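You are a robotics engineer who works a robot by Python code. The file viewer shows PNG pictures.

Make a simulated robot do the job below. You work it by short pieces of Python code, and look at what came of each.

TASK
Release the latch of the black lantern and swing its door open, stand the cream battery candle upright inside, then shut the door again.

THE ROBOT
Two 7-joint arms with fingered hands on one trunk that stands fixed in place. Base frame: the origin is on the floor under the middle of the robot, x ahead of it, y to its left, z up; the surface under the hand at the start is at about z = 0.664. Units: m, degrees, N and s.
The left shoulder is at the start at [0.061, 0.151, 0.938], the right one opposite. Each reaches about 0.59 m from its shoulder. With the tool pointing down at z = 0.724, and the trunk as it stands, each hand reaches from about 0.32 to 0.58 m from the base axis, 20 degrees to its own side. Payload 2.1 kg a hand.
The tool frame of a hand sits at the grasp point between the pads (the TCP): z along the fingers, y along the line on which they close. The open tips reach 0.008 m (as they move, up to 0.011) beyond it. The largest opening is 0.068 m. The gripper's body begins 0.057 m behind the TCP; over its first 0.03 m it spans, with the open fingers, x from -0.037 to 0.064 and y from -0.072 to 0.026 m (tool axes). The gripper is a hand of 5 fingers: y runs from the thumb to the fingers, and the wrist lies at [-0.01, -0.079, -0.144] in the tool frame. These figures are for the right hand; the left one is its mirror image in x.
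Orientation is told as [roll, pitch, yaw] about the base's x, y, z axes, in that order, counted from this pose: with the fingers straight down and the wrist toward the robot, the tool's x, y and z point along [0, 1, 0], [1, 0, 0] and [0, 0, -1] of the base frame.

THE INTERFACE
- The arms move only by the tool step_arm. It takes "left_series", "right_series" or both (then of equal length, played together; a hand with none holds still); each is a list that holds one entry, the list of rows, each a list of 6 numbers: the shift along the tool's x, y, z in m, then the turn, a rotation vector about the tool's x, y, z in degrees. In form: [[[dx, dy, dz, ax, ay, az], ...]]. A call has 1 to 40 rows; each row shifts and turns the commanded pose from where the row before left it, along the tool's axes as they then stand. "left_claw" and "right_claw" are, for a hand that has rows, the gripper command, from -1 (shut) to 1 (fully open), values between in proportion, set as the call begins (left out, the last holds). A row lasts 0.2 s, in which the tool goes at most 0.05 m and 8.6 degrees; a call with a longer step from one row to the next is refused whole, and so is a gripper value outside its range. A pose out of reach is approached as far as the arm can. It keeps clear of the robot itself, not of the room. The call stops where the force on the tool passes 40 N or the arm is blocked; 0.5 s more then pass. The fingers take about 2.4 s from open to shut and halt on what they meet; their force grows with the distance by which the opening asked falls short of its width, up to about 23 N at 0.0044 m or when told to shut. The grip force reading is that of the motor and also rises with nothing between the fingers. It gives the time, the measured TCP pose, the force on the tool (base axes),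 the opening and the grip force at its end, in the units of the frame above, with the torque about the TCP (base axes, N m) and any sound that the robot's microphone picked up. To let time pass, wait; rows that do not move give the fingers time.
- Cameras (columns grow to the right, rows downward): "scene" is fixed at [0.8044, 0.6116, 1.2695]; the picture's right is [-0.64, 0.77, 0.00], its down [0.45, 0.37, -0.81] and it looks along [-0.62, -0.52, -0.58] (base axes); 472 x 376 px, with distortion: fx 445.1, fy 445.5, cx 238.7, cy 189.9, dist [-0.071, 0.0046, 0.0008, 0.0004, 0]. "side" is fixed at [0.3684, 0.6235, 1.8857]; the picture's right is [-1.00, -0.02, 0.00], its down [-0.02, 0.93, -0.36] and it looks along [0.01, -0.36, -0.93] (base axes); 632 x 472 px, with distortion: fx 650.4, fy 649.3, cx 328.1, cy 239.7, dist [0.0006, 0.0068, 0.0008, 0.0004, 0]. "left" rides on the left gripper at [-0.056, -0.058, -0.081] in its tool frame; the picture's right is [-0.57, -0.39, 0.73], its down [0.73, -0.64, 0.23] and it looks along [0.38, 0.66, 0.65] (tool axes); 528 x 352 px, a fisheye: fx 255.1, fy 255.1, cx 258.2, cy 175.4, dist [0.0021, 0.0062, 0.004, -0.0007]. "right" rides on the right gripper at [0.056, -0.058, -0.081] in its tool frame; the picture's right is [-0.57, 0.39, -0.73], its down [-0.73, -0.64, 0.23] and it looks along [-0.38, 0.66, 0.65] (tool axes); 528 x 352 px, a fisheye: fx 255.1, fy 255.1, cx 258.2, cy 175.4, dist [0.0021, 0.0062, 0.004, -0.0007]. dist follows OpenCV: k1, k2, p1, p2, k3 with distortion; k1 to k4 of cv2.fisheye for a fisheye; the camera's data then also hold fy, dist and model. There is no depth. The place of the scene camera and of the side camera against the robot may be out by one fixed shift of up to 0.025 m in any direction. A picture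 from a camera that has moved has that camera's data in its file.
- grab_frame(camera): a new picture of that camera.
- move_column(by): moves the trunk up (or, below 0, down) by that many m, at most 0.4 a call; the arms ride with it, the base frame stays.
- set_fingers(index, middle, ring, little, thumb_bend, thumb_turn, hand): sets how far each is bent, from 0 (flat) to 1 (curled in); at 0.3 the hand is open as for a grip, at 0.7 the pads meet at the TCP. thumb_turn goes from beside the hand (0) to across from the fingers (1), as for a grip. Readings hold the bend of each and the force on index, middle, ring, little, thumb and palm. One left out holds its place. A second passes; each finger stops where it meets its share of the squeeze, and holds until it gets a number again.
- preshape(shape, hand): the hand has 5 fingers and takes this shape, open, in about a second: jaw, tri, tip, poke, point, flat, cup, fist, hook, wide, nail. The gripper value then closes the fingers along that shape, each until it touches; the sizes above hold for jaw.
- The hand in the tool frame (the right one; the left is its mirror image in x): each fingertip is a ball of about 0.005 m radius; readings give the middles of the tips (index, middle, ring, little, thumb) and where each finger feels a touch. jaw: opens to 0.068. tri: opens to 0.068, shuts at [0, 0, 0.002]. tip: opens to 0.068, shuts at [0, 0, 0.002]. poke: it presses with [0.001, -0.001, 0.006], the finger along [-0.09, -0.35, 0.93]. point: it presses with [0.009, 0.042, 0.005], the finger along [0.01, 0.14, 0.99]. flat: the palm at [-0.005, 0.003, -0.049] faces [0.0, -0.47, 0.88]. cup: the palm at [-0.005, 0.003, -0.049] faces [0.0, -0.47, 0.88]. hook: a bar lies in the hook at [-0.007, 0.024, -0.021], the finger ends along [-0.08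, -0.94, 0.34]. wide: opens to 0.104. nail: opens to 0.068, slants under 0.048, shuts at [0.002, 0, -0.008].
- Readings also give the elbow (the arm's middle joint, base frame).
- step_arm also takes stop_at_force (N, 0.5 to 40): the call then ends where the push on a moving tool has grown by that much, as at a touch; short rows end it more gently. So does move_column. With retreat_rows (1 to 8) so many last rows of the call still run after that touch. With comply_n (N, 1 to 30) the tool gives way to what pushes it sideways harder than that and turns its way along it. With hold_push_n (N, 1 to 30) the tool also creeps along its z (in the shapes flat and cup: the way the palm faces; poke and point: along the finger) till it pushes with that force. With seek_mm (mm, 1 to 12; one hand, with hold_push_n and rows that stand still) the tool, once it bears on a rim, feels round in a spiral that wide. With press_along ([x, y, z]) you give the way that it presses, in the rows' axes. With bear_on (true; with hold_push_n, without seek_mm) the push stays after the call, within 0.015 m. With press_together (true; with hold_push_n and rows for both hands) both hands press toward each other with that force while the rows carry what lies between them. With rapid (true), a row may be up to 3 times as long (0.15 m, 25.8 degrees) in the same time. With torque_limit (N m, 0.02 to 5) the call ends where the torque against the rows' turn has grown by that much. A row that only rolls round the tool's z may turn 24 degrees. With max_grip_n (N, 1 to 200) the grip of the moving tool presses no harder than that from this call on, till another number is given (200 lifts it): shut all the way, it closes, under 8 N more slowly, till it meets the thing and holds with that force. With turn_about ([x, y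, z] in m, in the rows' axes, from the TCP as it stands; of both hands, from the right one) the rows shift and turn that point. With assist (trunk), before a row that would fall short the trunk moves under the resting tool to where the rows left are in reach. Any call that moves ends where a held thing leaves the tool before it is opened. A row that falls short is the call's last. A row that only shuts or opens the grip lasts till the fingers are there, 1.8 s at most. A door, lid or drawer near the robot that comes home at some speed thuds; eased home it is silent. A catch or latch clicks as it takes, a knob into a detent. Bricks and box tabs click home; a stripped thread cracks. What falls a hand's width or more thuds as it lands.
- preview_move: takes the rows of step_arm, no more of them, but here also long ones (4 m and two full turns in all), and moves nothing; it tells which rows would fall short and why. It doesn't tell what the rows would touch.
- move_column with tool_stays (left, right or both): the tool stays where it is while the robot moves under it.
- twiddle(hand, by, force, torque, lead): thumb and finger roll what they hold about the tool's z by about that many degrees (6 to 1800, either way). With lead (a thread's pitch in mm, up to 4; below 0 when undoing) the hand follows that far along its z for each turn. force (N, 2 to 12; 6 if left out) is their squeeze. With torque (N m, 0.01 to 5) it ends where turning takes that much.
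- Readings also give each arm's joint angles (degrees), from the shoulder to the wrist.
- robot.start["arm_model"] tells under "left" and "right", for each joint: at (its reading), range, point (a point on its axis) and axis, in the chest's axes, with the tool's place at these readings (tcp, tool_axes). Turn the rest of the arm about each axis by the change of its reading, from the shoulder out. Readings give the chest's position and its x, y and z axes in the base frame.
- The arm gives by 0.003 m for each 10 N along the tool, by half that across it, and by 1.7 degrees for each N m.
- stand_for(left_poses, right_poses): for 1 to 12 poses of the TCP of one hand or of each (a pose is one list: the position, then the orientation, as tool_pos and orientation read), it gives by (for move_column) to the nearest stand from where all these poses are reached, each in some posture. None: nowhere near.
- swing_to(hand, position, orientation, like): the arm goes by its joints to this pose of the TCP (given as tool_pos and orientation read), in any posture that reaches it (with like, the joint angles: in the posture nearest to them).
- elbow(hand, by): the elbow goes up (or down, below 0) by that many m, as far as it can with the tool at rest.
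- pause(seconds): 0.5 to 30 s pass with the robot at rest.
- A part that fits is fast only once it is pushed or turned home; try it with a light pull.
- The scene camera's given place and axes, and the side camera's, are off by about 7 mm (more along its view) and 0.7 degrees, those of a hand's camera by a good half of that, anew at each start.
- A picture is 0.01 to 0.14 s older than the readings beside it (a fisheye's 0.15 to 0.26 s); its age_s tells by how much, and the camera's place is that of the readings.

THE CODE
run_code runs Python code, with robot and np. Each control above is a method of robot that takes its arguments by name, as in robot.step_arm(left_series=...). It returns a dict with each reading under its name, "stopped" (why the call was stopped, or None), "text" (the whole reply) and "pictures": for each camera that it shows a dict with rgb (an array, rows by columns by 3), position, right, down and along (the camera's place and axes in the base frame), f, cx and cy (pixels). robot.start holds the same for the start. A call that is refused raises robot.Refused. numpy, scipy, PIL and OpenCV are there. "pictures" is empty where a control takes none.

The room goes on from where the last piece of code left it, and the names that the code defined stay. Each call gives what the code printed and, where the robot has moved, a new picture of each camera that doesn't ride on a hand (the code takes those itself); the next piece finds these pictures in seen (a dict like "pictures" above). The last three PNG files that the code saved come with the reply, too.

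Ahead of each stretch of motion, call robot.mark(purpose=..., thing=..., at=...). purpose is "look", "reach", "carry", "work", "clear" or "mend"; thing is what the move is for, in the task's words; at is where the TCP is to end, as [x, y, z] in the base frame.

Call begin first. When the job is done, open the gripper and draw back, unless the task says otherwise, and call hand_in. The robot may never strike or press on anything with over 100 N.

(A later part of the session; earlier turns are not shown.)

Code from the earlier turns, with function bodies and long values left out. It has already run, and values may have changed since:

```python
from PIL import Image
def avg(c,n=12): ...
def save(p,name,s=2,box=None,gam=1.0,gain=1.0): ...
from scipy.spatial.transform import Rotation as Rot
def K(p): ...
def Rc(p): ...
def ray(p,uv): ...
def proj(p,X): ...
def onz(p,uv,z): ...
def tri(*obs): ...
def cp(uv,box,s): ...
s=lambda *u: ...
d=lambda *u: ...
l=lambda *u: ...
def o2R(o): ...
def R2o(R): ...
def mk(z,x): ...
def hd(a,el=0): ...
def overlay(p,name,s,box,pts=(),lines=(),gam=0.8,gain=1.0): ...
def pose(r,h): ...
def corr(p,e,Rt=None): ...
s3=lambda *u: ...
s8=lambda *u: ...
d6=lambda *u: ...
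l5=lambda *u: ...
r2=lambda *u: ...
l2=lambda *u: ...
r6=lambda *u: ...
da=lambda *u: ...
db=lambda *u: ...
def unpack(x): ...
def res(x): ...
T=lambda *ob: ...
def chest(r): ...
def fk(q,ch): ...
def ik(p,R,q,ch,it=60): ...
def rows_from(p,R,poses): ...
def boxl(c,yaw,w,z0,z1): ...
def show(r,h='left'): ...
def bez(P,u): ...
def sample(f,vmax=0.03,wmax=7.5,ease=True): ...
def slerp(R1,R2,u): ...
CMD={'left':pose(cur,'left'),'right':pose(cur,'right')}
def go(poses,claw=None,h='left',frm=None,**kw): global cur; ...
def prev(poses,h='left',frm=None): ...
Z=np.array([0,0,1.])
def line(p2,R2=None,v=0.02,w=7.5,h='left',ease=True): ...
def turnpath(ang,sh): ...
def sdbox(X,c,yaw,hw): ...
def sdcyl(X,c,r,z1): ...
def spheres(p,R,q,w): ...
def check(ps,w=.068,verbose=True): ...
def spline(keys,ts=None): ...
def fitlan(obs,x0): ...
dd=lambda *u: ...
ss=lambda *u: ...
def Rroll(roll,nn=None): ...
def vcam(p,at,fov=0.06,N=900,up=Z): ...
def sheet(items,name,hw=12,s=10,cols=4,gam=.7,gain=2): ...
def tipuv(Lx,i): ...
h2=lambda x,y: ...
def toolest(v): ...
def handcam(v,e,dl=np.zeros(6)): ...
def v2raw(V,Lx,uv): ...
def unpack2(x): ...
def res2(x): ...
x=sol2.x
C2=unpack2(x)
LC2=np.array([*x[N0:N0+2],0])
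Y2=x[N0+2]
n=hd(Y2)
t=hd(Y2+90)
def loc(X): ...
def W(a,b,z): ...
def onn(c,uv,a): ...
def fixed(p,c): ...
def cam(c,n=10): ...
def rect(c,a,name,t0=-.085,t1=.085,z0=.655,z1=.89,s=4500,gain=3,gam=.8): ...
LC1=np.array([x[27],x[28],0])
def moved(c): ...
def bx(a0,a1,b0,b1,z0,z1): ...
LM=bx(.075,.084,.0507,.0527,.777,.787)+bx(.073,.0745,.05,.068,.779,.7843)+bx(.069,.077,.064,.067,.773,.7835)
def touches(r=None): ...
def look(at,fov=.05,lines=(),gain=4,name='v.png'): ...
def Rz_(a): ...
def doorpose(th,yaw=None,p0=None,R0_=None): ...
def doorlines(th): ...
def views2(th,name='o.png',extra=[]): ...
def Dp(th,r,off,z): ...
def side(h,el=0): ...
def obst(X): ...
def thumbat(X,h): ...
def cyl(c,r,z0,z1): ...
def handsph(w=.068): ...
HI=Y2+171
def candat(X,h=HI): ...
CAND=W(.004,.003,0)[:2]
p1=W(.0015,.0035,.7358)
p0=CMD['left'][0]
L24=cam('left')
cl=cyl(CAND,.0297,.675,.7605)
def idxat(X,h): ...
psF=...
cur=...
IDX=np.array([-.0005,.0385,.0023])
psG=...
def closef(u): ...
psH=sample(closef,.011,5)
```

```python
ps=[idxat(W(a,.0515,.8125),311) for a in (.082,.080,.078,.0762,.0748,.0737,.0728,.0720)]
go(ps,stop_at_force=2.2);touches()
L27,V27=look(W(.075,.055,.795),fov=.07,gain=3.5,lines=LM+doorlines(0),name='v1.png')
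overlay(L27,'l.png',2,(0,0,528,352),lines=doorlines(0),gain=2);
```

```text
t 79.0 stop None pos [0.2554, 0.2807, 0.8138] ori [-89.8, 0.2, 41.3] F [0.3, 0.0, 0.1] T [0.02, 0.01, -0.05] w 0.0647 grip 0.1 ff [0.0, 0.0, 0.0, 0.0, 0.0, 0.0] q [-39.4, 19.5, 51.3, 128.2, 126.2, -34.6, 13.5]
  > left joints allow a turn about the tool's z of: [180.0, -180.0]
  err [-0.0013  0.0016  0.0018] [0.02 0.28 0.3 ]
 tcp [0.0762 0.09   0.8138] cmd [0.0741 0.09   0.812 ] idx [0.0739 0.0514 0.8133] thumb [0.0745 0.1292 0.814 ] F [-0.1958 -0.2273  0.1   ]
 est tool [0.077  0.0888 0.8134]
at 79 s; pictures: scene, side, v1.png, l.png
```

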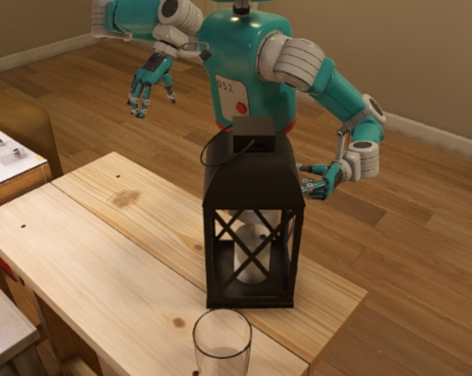

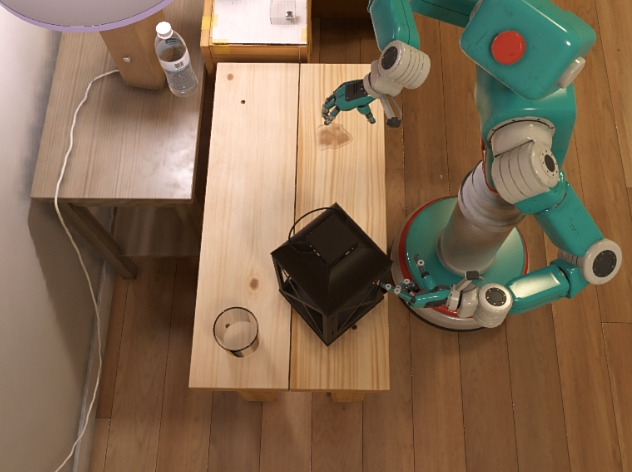

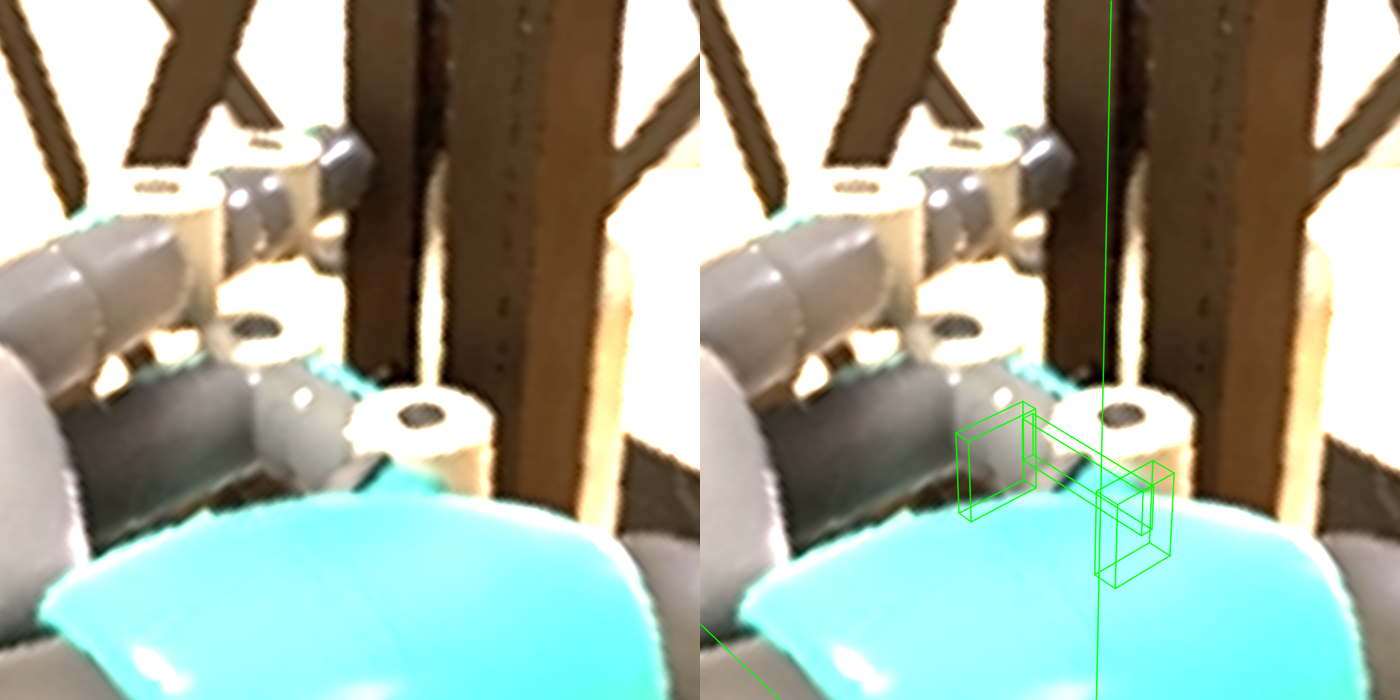

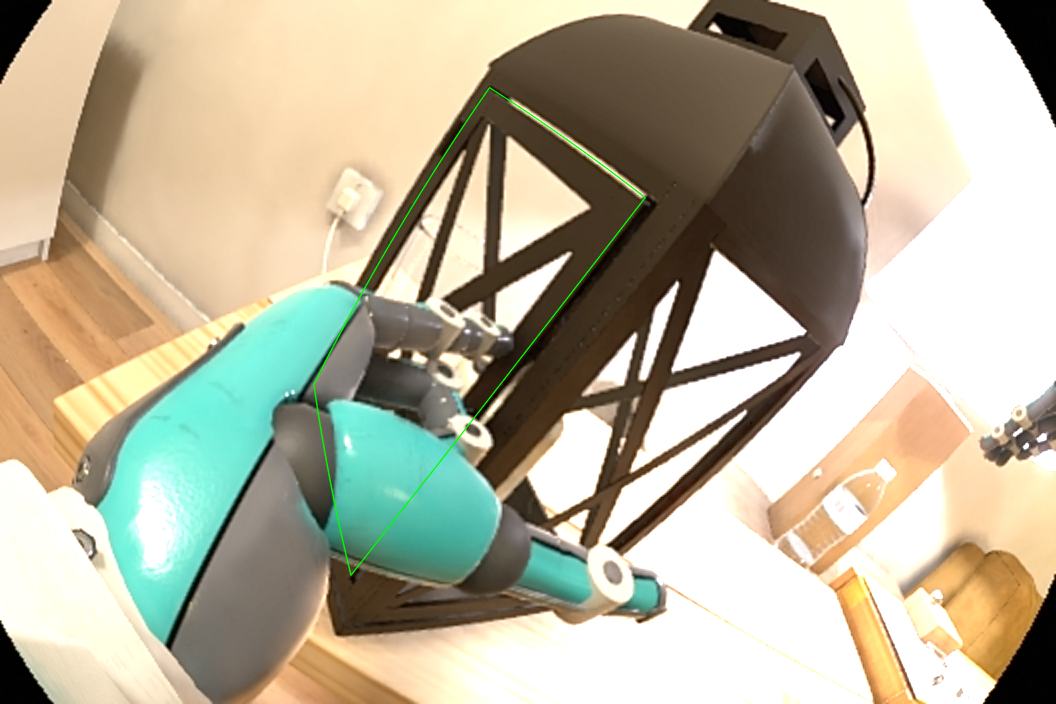

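```python
ps=[idxat(W(a,.0522,.8115),311) for a in (.0713,.0707,.0702)]
go(ps,stop_at_force=2.2);touches()
L28,V28=look(W(.075,.055,.795),fov=.07,gain=3.5,lines=LM+doorlines(0),name='v1.png')
Image.fromarray(np.hstack([rect(c,.069,'a.png',t0=.02,t1=.08,z0=.79,z1=.885,s=8000,gain=4) for c in (C2['8'],L27,L28)])).save('a.png')
```

```text
t 79.7 stop None pos [0.2563, 0.2776, 0.8136] ori [-89.8, 0.3, 41.4] F [0.0, 1.0, 0.1] T [0.01, 0.0, 0.05] w 0.0651 grip 0.0 ff [0.4, 0.0, 0.0, 0.1, 0.0, 0.0] q [-39.3, 19.1, 50.8, 128.5, 125.9, -34.3, 13.3]
  > left_touch: [[-0.0004, 0.0384, 0.0058], -, -, -, -]
  > left joints allow a turn about the tool's z of: [180.0, -180.0]
  err [-0.0011  0.0003  0.0026] [-0.05  0.36  0.4 ]
 tcp [0.0733 0.0913 0.8136] cmd [0.0723 0.0907 0.811 ] idx [0.071  0.0528 0.813 ] thumb [0.0715 0.1306 0.8139] F [ 0.7577 -0.6526  0.1   ]
 est tool [0.0745 0.0906 0.8127]
at 80 s; pictures: scene, side, v1.png, a.png
```

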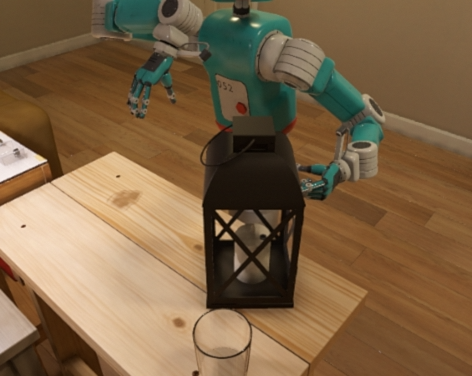

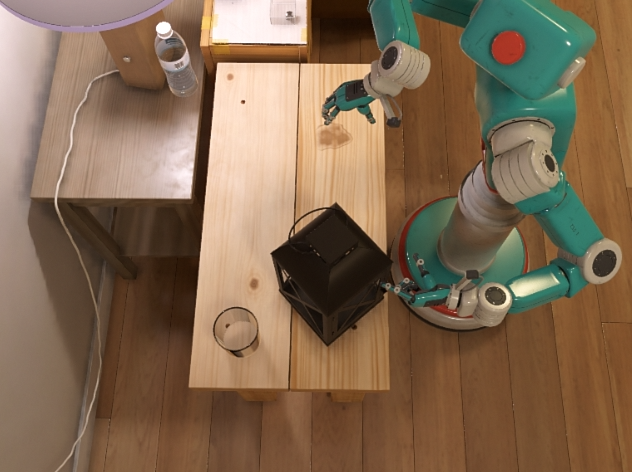

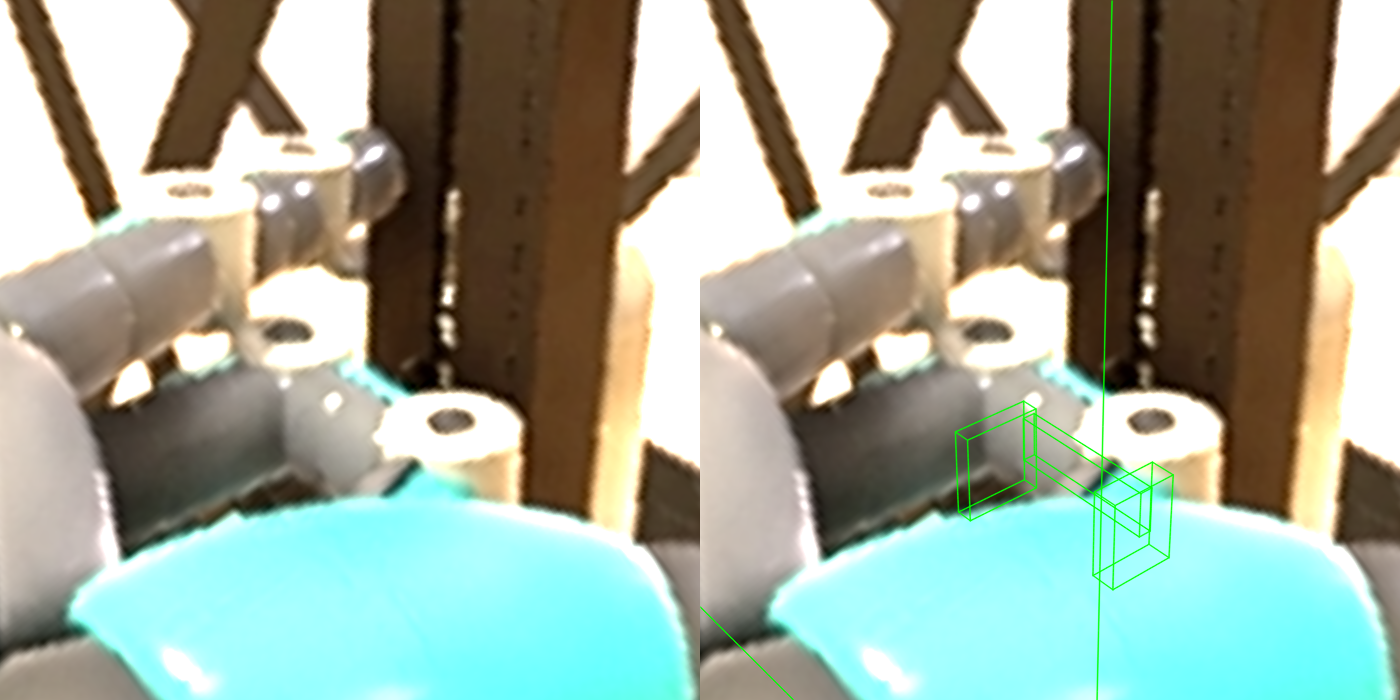

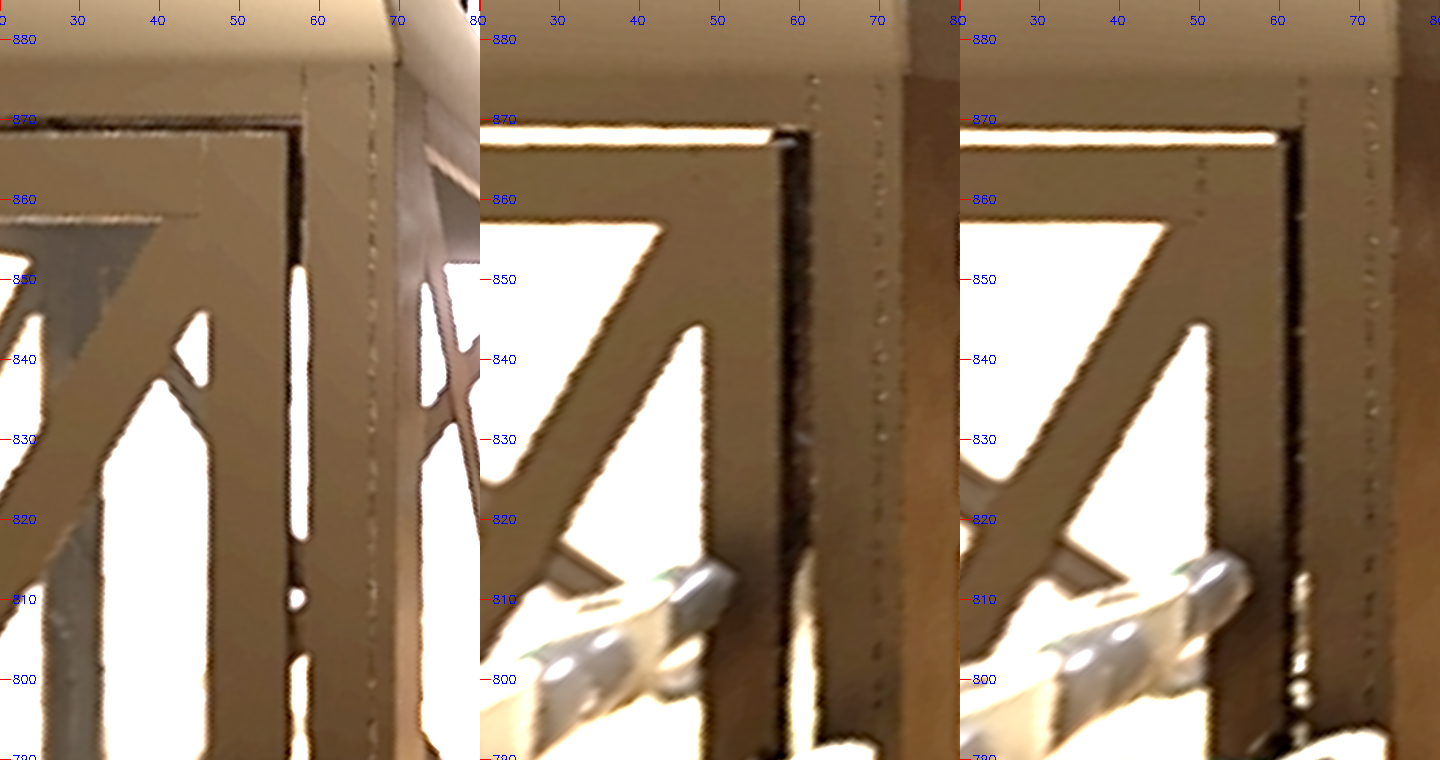

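```python
OFF=np.array([-.0038,.0018,-.0027])
def tipat(a,b,z): return idxat(W(*(np.array([a,b,z])+OFF)),311)
def barpt(phi,r=.0115,a=.0755):
    f=np.radians(phi);return tipat(a,.0517+r*np.cos(f)-.0077*np.sin(f),.7813+r*np.sin(f)+.0077*np.cos(f))
robot.mark(purpose='work',thing='latch of the black lantern',at=[float(v) for v in barpt(0)[0]])
ps=[tipat(.0755,.0505,.811),tipat(.076,.0508,.806),tipat(.076,.0512,.801),tipat(.0757,.052,.7975)]+[barpt(f) for f in (48,40,32,24,17,11,6,2)]
go(ps,stop_at_force=4);touches()
L29,V29=look(W(.075,.06,.785),fov=.06,gain=3.5,lines=LM+doorlines(0),name='v1.png')
```

```text
t 82.3 stop None pos [0.2466, 0.2709, 0.7874] ori [-89.8, 0.3, 41.3] F [0.2, 0.7, 0.2] T [0.03, -0.01, -0.03] w 0.0629 grip 0.2 ff [0.5, 0.0, 0.0, 0.0, 0.1, 0.1] q [-37.7, 13.0, 48.2, 125.8, 126.1, -39.2, 6.3]
  > left_touch: [[0.0037, 0.0368, 0.0019], -, -, -, -]
  > left joints allow a turn about the tool's z of: [180.0, -190.0]
  err [-0.0003  0.0007  0.0012] [-0.05  0.36  0.3 ]
 tcp [0.0745 0.103  0.7874] cmd [0.0738 0.1032 0.7862] idx [0.0734 0.066  0.7879] thumb [0.0728 0.1423 0.7877] F [ 0.3999 -0.6083  0.2   ]
 est tool [0.0752 0.1027 0.7873]
at 82 s; pictures: scene, side, v1.png
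```

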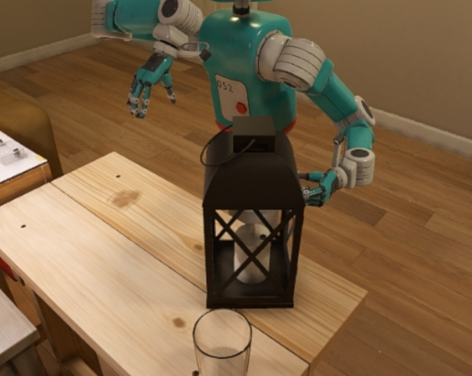

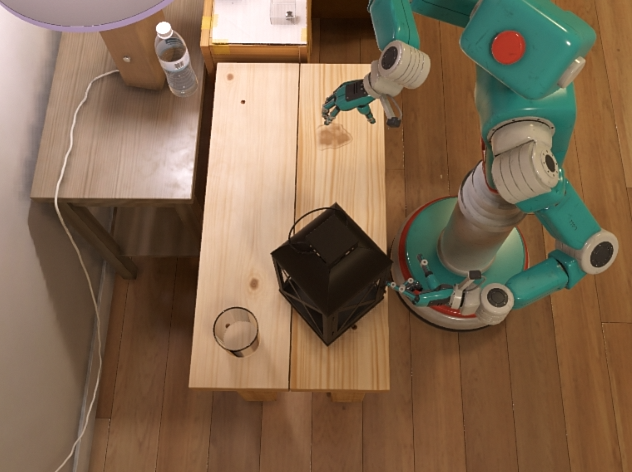

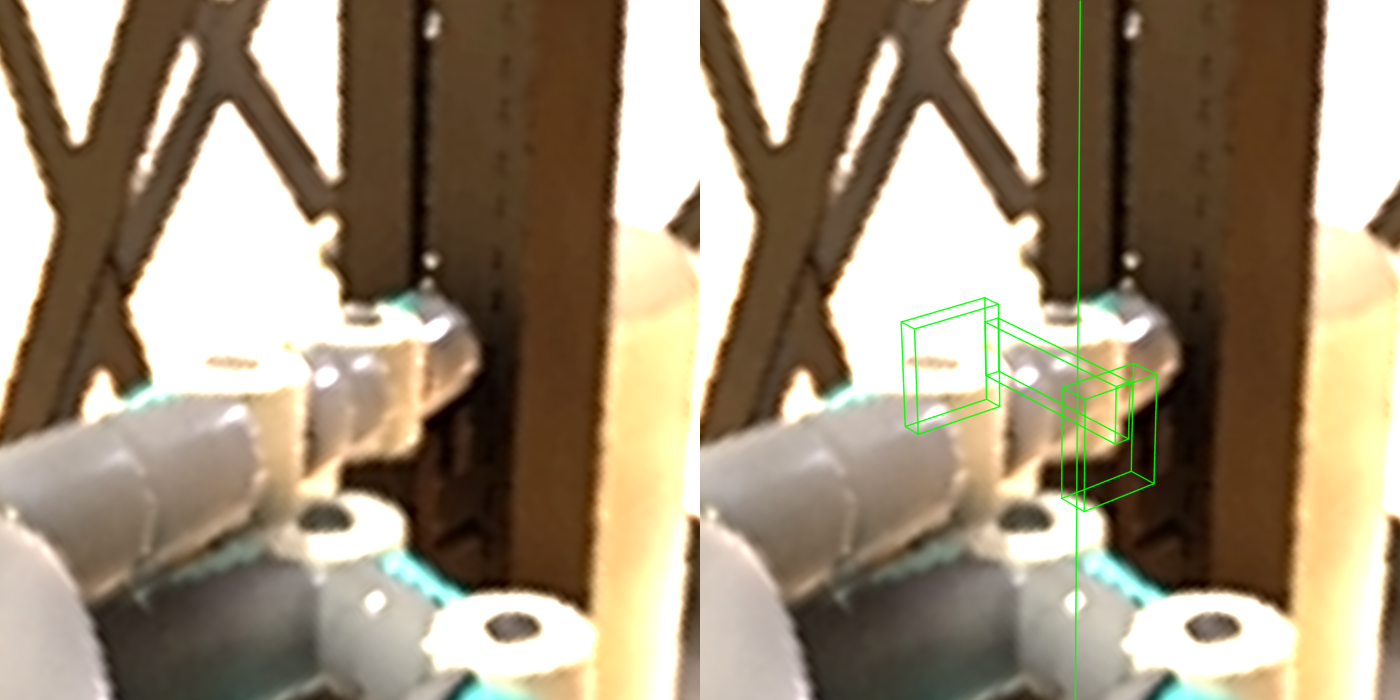

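```python
go([barpt(-1.5),barpt(-4.5)],stop_at_force=3);touches()
robot.mark(purpose='clear',thing='latch of the black lantern',at=[float(v) for v in W(.108,.066,.80)])
p,R=CMD['left']
ps=sample(lambda u:(bez([p,p+.012*n+.008*Z,W(.10,.09,.797),W(.108,.066,.80)],u),R),.012)
go(ps)
L30,V30=look(W(.075,.058,.783),fov=.05,gain=4.5,lines=LM+doorlines(0),name='v1.png')
overlay(L30,'l.png',2,(0,0,528,352),lines=doorlines(0),gain=1.5);
```

```text
t 83.1 stop None pos [0.2451, 0.2694, 0.7865] ori [-89.8, 0.2, 41.3] F [0.2, -0.2, 1.5] T [0.04, -0.03, 0.01] w 0.0648 grip 0.0 ff [1.5, 0.0, 0.0, 0.0, 0.1, 0.1] q [-37.5, 12.5, 48.0, 125.6, 126.1, -39.6, 5.7]
  > left_touch: [[0.0016, 0.0386, 0.0009], -, -, -, -]
  > left joints allow a turn about the tool's z of: [180.0, -190.0]
  err [-0.0012 -0.0003  0.0016] [0.02 0.28 0.3 ]
 tcp [0.0744 0.1051 0.7865] cmd [0.0738 0.1041 0.7849] idx [0.0729 0.066  0.7884] thumb [0.0727 0.1444 0.7867] F [-0.2821 -0.021   1.5   ]
t 84.7 stop None pos [0.2518, 0.3226, 0.8016] ori [-89.8, 0.3, 41.3] F [1.3, 0.2, 0.2] T [0.02, -0.01, 0.0] w 0.0648 grip 0.0 ff [0.0, 0.0, 0.0, 0.1, 0.1, 0.0] q [-35.4, 22.7, 54.8, 115.1, 132.2, -43.6, 8.1]
  > left joints allow a turn about the tool's z of: [120.0, -150.0]
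  err [-0.001   0.0022  0.0016] [-0.05  0.36  0.3 ]
 est tool [0.1105 0.0648 0.8012]
at 85 s; pictures: scene, side, v1.png, l.png
```

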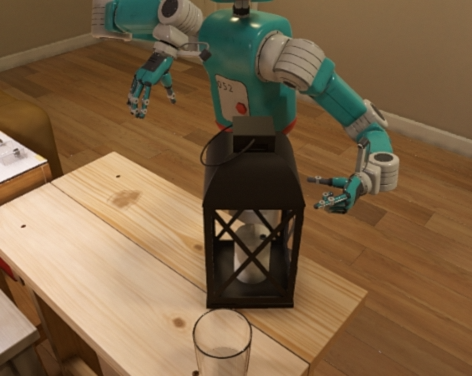

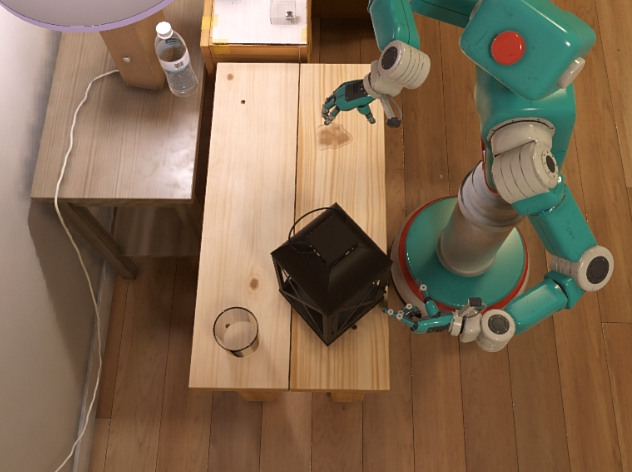

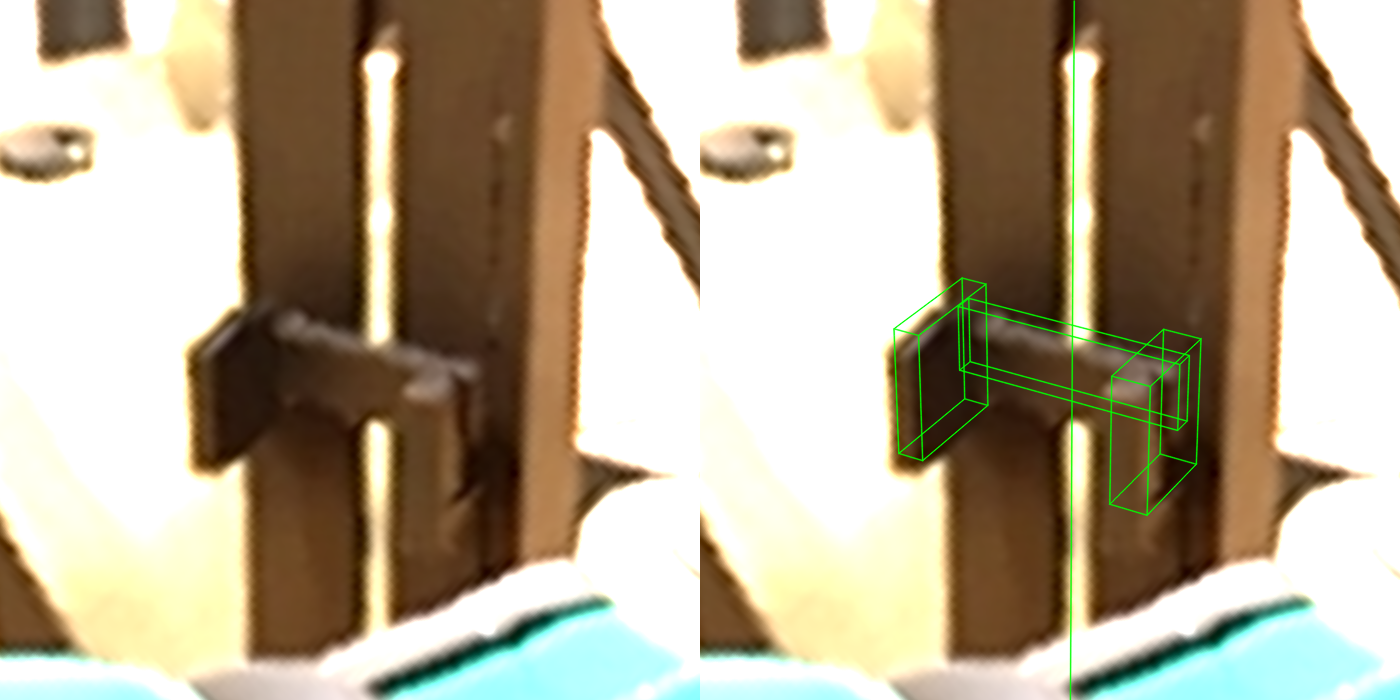

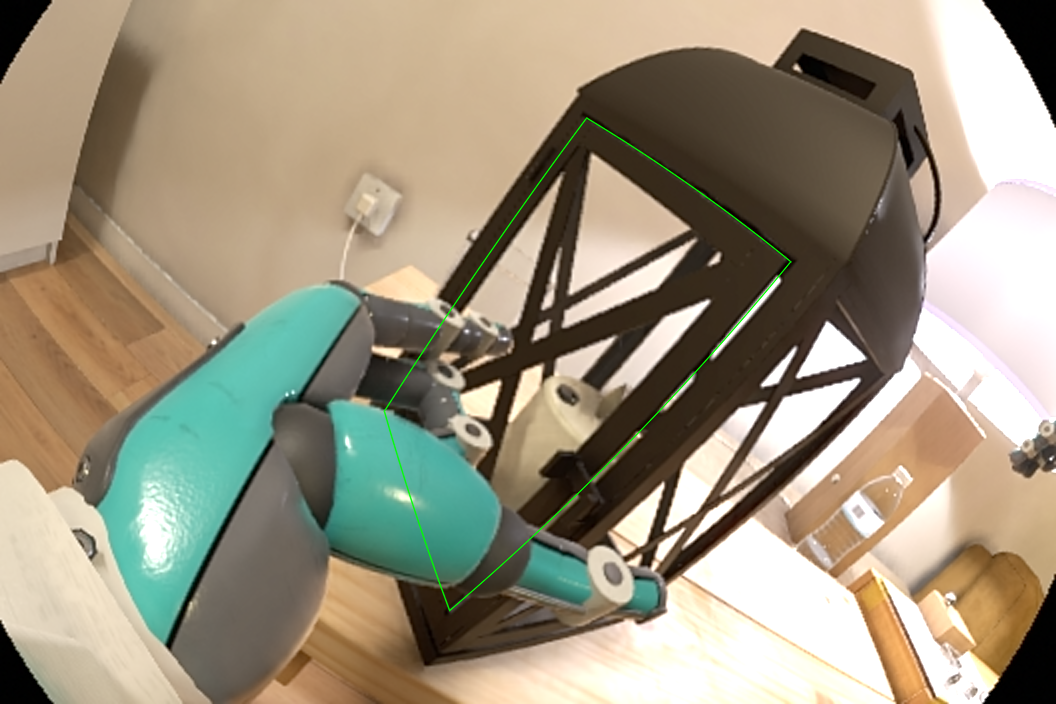

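```python
TH=0;p,R=CMD['left'];Rg2=o2R([-20,0,Y2]);G2=LC2+Z*.9522
keys=[(p,R),(np.array([.265,.355,.895]),o2R([-45,0,42])),(np.array([.335,.33,.988]),o2R([-18,0,72])),(LC2+[-.001,0.001,.992],o2R([-20,0,122])),(LC2+Z*.978,Rg2)]
psI=sample(spline(keys,[0,.27,.57,.89,1]),.03,8)
check(psI+[(G2,Rg2)])
back=[(G2+Z*.008+(LC1-LC2)*u,Rz_((x[29]-Y2)*u)@Rg2) for u in np.linspace(0,1,8)]
prev(psI+[(G2,Rg2)]+back);print(LC1,x[29],Y2)
```

```text
[0.2526 0.3244 0.808 ] [-35.  25.  57. 115. 127. -44.  13.] 0.0 {'lantern': (0.045, 4), 'door': (0.03, 1)}
[0.2525 0.3321 0.8237] [-39.  30.  63. 118. 120. -44.  21.] 0.0 {'lantern': (0.047, 4), 'door': (0.037, 0)}
[0.253  0.3392 0.8393] [-42.  34.  70. 120. 113. -47.  30.] 0.0 {'lantern': (0.048, 0), 'door': (0.042, 0)}
[0.2545 0.3455 0.8552] [-44.  39.  77. 121. 107. -52.  37.] 0.0 {'lantern': (0.045, 0), 'door': (0.045, 0)}
[0.2575 0.3507 0.8719] [-44.  45.  83. 122. 100. -60.  44.] 0.0 {'lantern': (0.046, 0), 'door': (0.047, 0)}
[0.2629 0.3544 0.8897] [-43.  51.  88. 122.  94. -68.  51.] 0.0 {'lantern': (0.046, 0), 'door': (0.051, 0)}
[0.2717 0.3557 0.9091] [-42.  60.  92. 121.  88. -78.  58.] 0.0 {'lantern': (0.045, 4), 'door': (0.058, 4)}
[0.2838 0.3542 0.9294] [-41.  70.  95. 119.  83. -88.  65.] 0.0 {'lantern': (0.042, 4)}
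[0.298  0.35   0.9491] [-39.  81.  95. 117.  78. -97.  73.] 0.0 {'lantern': (0.033, 4)}
[0.3127 0.3437 0.9664] [ -37.   91.   93.  113.   74. -105.   80.] 0.0 {'lantern': (0.034, 4)}
[0.3262 0.3361 0.9802] [ -33.  100.   87.  108.   71. -111.   87.] 0.0 {'lantern': (0.025, 4)}
[0.3376 0.328  0.9901] [ -27.  108.   77.  103.   72. -114.   95.] 0.0 {'lantern': (0.02, 4)}
[0.3466 0.3197 0.9964] [ -20.  116.   65.   99.   75. -113.  105.] 0.0 {'lantern': (0.024, 4)}
[0.354  0.3115 1.0001] [ -17.  124.   57.   95.   80. -113.  113.] 0.0 {'lantern': (0.028, 4)}
[0.36   0.3036 1.0016] [ -15.  131.   49.   91.   86. -111.  122.] 0.0 {'lantern': (0.029, 4)}
[0.3649 0.296  1.0012] [ -15.  138.   44.   87.   91. -111.  129.] 0.0 {'lantern': (0.029, 4)}
[0.3689 0.2891 0.9987] [ -16.  144.   40.   83.   96. -111.  136.] 0.0 {'lantern': (0.027, 4)}
[0.3719 0.2834 0.9935] [ -19.  146.   39.   79.  100. -112.  143.] 0.009 {'lantern': (0.022, 1)}
[0.3732 0.2813 0.9836] [ -22.  146.   39.   76.  102. -114.  149.] 0.018 {'lantern': (0.012, 2)}
[0.3733 0.2816 0.978 ] [ -24.  146.   38.   75.  103. -114.  152.] 0.022 {'lantern': (0.008, 2)}
[0.3733 0.2816 0.9522] [ -25.  146.   37.   80.  103. -112.  157.] 0.01 {'lantern': (0.003, 2)}
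min [0.003  0.1071 0.077  0.2156 0.0303]
29 left hand would fall short: row 19, 20 (row 19: joint 2, 6 at its end (1 is at the shoulder); short by 0.006 m and 5.0 degrees; another posture of the arm reaches the last pose; with assist the robot looks for a place from which the rows are in reach)
[0.3734 0.3033 0.    ] 39.55415114585611 130.7352373364807
at 85 s; pictures: scene, side
```

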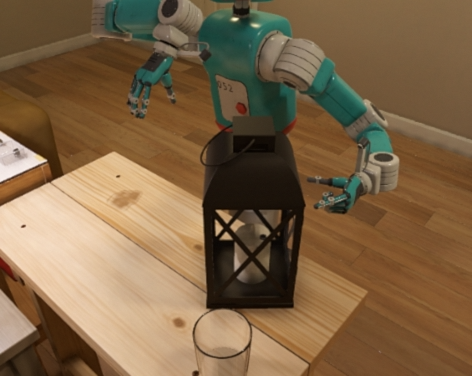

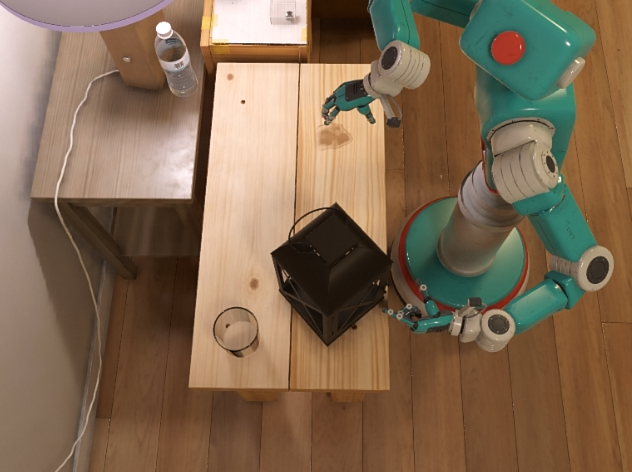

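```python
keys=[(p,R),(np.array([.265,.355,.895]),o2R([-45,0,42])),(np.array([.335,.33,.986]),o2R([-18,0,72])),(LC2+[-.002,0.002,.989],o2R([-20,0,117])),(LC2+Z*.976,o2R([-20,0,125]))]
psI=sample(spline(keys,[0,.27,.57,.89,1]),.03,8)
dn=sample(lambda u:(psI[-1][0]+(G2-psI[-1][0])*u,slerp(psI[-1][1],Rg2,u)),.01)
check(psI+dn,verbose=False)
if prev(psI+dn+back):
    robot.mark(purpose='reach',thing='black lantern',at=[float(v) for v in G2])
    cur=robot.preshape(shape='jaw',hand='left')
    go(psI,max_grip_n=200)
    L31=cam('left');overlay(L31,'l.png',2,(0,0,528,352),lines=boxl(LC2,Y2,.0281,.937,.9636),gam=.7,gain=1.2)
    pt,Rt=pose(cur,'left');print(np.array([loc(pt+Rt@np.array(f)) for f in cur['left_fingertips']]))
```

```text
min [0.003  0.1073 0.0771 0.2156 0.0304]
31 every row is in reach
t 89.9 stop None pos [0.373, 0.2822, 0.9785] ori [-20.1, -0.3, 125.1] F [0.1, 1.6, -0.4] T [0.03, -0.01, 0.04] w 0.0627 grip 0.1 ff [0.0, 0.0, 0.1, 0.0, 0.0, 0.0] q [-21.9, 145.7, 42.2, 81.3, 99.1, -115.6, 150.7]
  > left joints allow a turn about the tool's z of: [250.0, 0.0]
  err [-0.0003  0.0006  0.0025] [0.3  0.09 0.1 ]
[[ 0.0375 -0.0079  0.9786]
 [ 0.0396  0.0015  0.9747]
 [ 0.0403  0.0129  0.9724]
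 [ 0.0402  0.0263  0.9798]
 [-0.0385  0.0032  0.9771]]
at 90 s; pictures: scene, side, l.png
```

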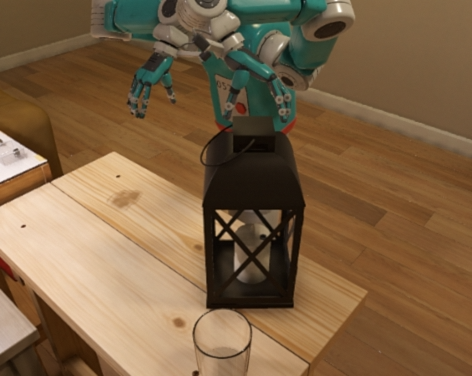

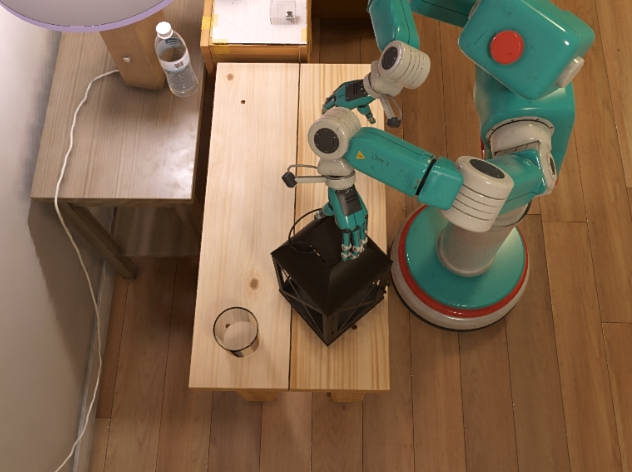

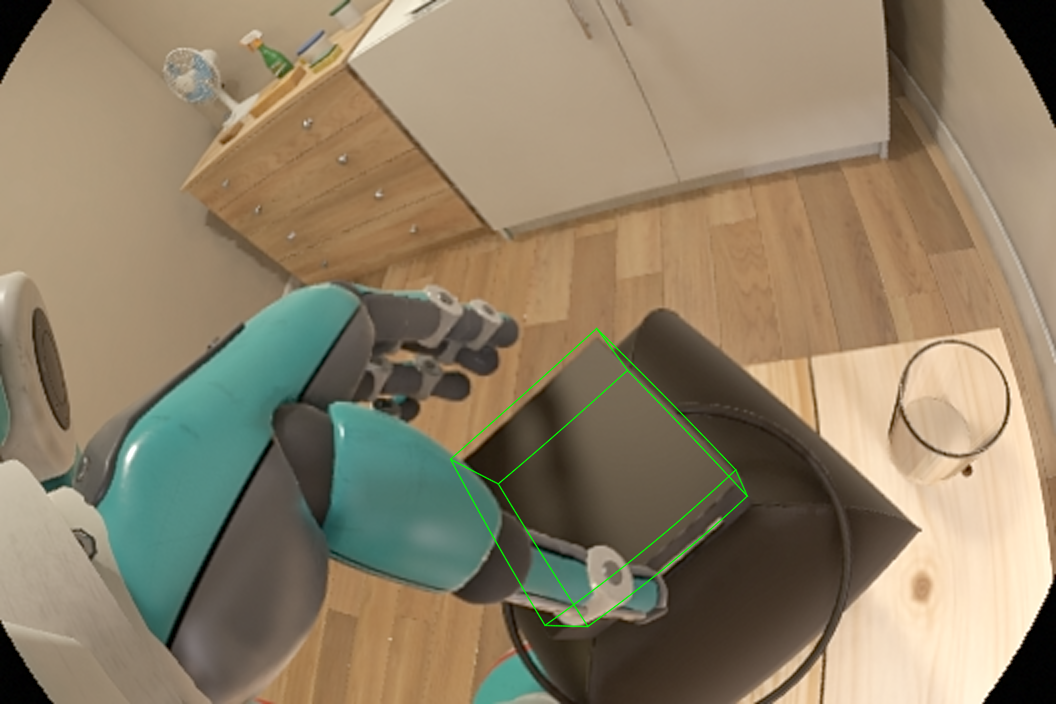

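```python
G2=LC2+Z*.9515-.0015*n
go(line(G2,Rg2,v=.01),stop_at_force=6)
if not cur['stopped']:
    go([CMD['left']],claw=-1)
    if cur['left_finger_force']>18 and cur['left_width']>.045:
        robot.mark(purpose='carry',thing='black lantern',at=[.3734,.3033,.952])
        ps=line(G2+Z*.008,v=.004);go(ps,stop_at_force=21)
L32=cam('left');overlay(L32,'l.png',2,(0,0,528,352),lines=boxl(LC2,Y2,.0281,.945,.9716),gam=.7,gain=1.2)
_=views2(0,extra=cl)
```

```text
t 91.4 stop None pos [0.3735, 0.2813, 0.9516] ori [-19.9, -0.3, 130.7] F [0.1, 0.2, -0.1] T [0.02, 0.01, -0.02] w 0.0627 grip 0.0 ff [0.0, 0.0, 0.0, 0.0, 0.0, 0.0] q [-25.6, 146.0, 41.2, 81.9, 101.4, -114.8, 158.5]
  > left joints allow a turn about the tool's z of: [270.0, 0.0]
  err [-0.0008  0.0008  0.0001] [ 0.16  0.27 -0.03]
t 92.7 stop None pos [0.3734, 0.2817, 0.952] ori [-19.8, -0.4, 130.5] F [-0.5, 0.5, 0.6] T [0.05, 0.07, -0.03] w 0.0549 grip 23.0 ff [14.0, 6.6, 4.0, 0.6, 25.8, 0.1] q [-25.6, 146.0, 41.2, 81.9, 101.3, -114.9, 158.3]
  > left_mean force: [0.5, -0.63, 0.38]
  > left_touch: [[-0.004, 0.0288, 0.0037], [0.0066, 0.0292, 0.0019], [0.0177, 0.0294, 0.0005], [0.0283, 0.0277, -0.0136], [-0.0006, -0.0278, -0.012]]
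  > right_mean force: [-0.14, -0.04, 0.18]
  > left joints allow a turn about the tool's z of: [270.0, 0.0]
  err [-0.0009  0.0012  0.0005] [ 0.17  0.41 -0.23]
t 93.8 stop None pos [0.3736, 0.2828, 0.9576] ori [-20.1, 0.1, 130.6] F [-0.6, 0.7, -8.2] T [-0.02, -0.03, 0.0] w 0.0542 grip 23.0 ff [12.9, 6.6, 4.3, 2.9, 25.9, 0.0] q [-24.7, 145.9, 41.2, 81.9, 101.3, -115.1, 158.0]
  > left_touch: [[-0.0031, 0.0291, 0.0027], [0.0082, 0.0279, 0.003], [0.0191, 0.0283, -0.0005], [0.028, 0.0269, -0.0123], [-0.0016, -0.0291, -0.0121]]
  > left joints allow a turn about the tool's z of: [260.0, 0.0]
  err [-0.0007  0.0023 -0.0019] [-0.01 -0.14 -0.14]
at 94 s; pictures: scene, side, l.png, o.png
```

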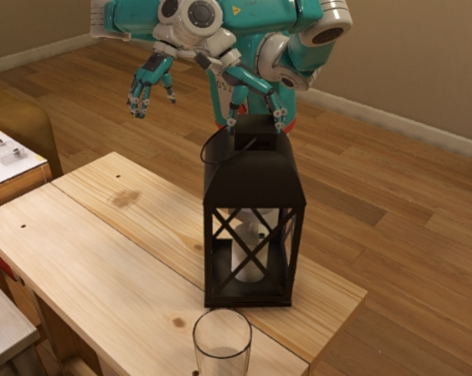

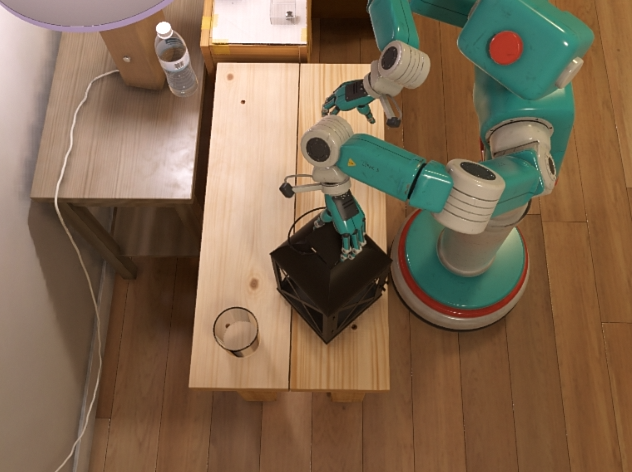

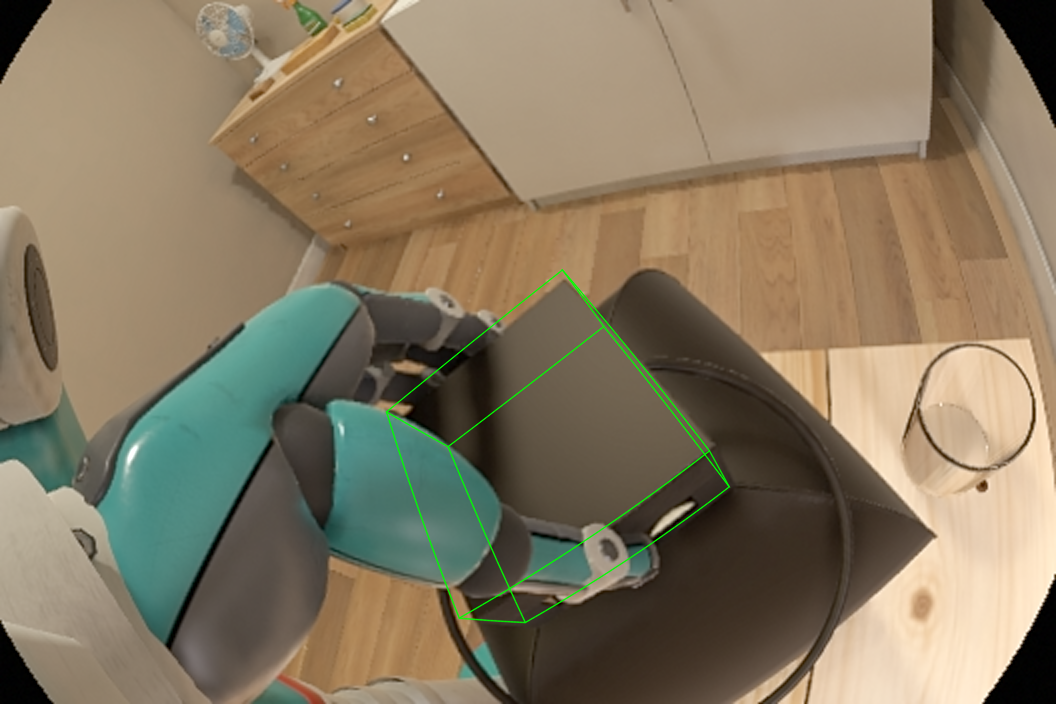

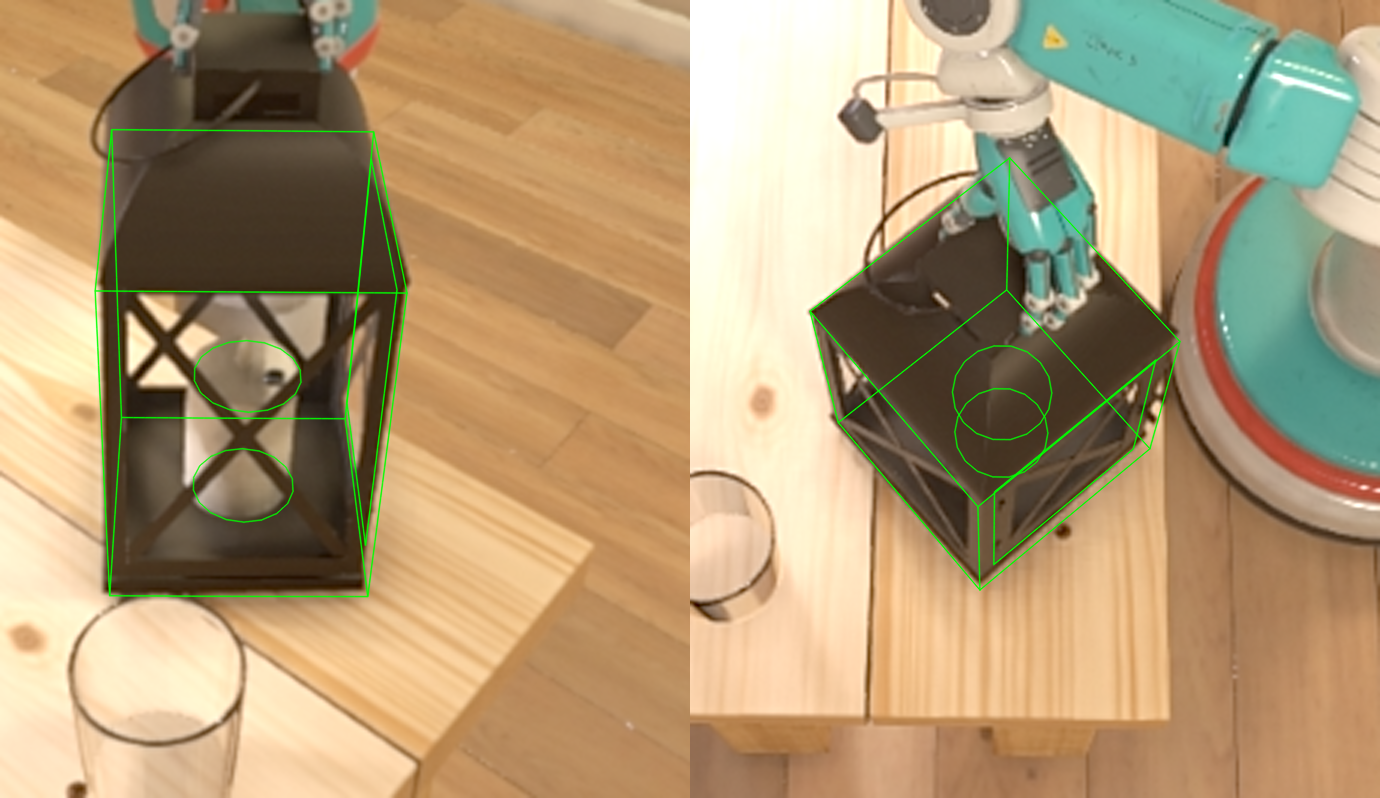

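```python
p,R=CMD['left'];Rl=Rot.from_rotvec(-t*np.radians(.9)).as_matrix()@R;ang=x[29]-Y2
N=19;us=[(1-np.cos(np.pi*k/N))/2*.6+.4*k/N for k in range(1,N+1)]
ps=[(p+(LC1-LC2)*u+Z*.002*np.sin(np.pi*u),Rz_(ang*u)@slerp(R,Rl,min(1,3*u))) for u in us];e=ps[-1]
ps+=[(e[0]-Z*k,e[1]) for k in (.0015,.003)]
if prev(ps):
    go(ps)
    if not cur['stopped']:
        e=CMD['left']
        go([(e[0]-Z*k,e[1]) for k in (.0012,.0024,.0035,.0045,.0055,.0063)],stop_at_force=7)
LCold,Yold=LC2.copy(),Y2
LC2=LC1.copy();Y2=x[29];n=hd(Y2);t=hd(Y2+90);cl=cyl(W(.004,.003,0),.0297,.675,.7605)
_=views2(0,extra=cl)
```

```text
21 every row is in reach
t 98.4 stop None pos [0.3741, 0.3031, 0.9586] ori [-20.0, -0.7, 40.0] F [0.3, -0.5, -7.8] T [-0.03, -0.02, 0.01] w 0.0546 grip 22.6 ff [14.8, 6.5, 3.8, 0.6, 25.3, 0.0] q [-2.5, 105.3, 42.3, 105.3, 85.7, -80.2, 70.6]
  > left_touch: [[-0.0032, 0.0279, 0.0027], [0.0083, 0.0282, 0.0032], [0.0194, 0.0277, -0.0008], [0.0252, 0.0286, -0.0196], [-0.0009, -0.0276, -0.0124]]
  > left joints allow a turn about the tool's z of: [130.0, -100.0]
  err [-0.0002  0.0009  0.0021] [-0.13  0.15  0.45]
t 100.0 stop None pos [0.3737, 0.3043, 0.955] ori [-20.0, -0.8, 39.9] F [-0.7, -0.1, -2.5] T [-0.01, -0.03, 0.0] w 0.0546 grip 22.6 ff [14.0, 6.6, 4.0, 0.7, 26.3, 0.1] q [-2.7, 104.7, 41.8, 105.8, 85.0, -79.7, 70.8]
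  > left_touch: [[-0.0033, 0.028, 0.0035], [0.008, 0.028, 0.0024], [0.0187, 0.0286, -0.0002], [0.0258, 0.028, -0.0186], [0.0004, -0.0287, -0.0116]]
  > left joints allow a turn about the tool's z of: [130.0, -100.0]
  err [-0.0006  0.0021  0.0048] [-0.06  0.08  0.35]
at 100 s; pictures: scene, side, o.png
```

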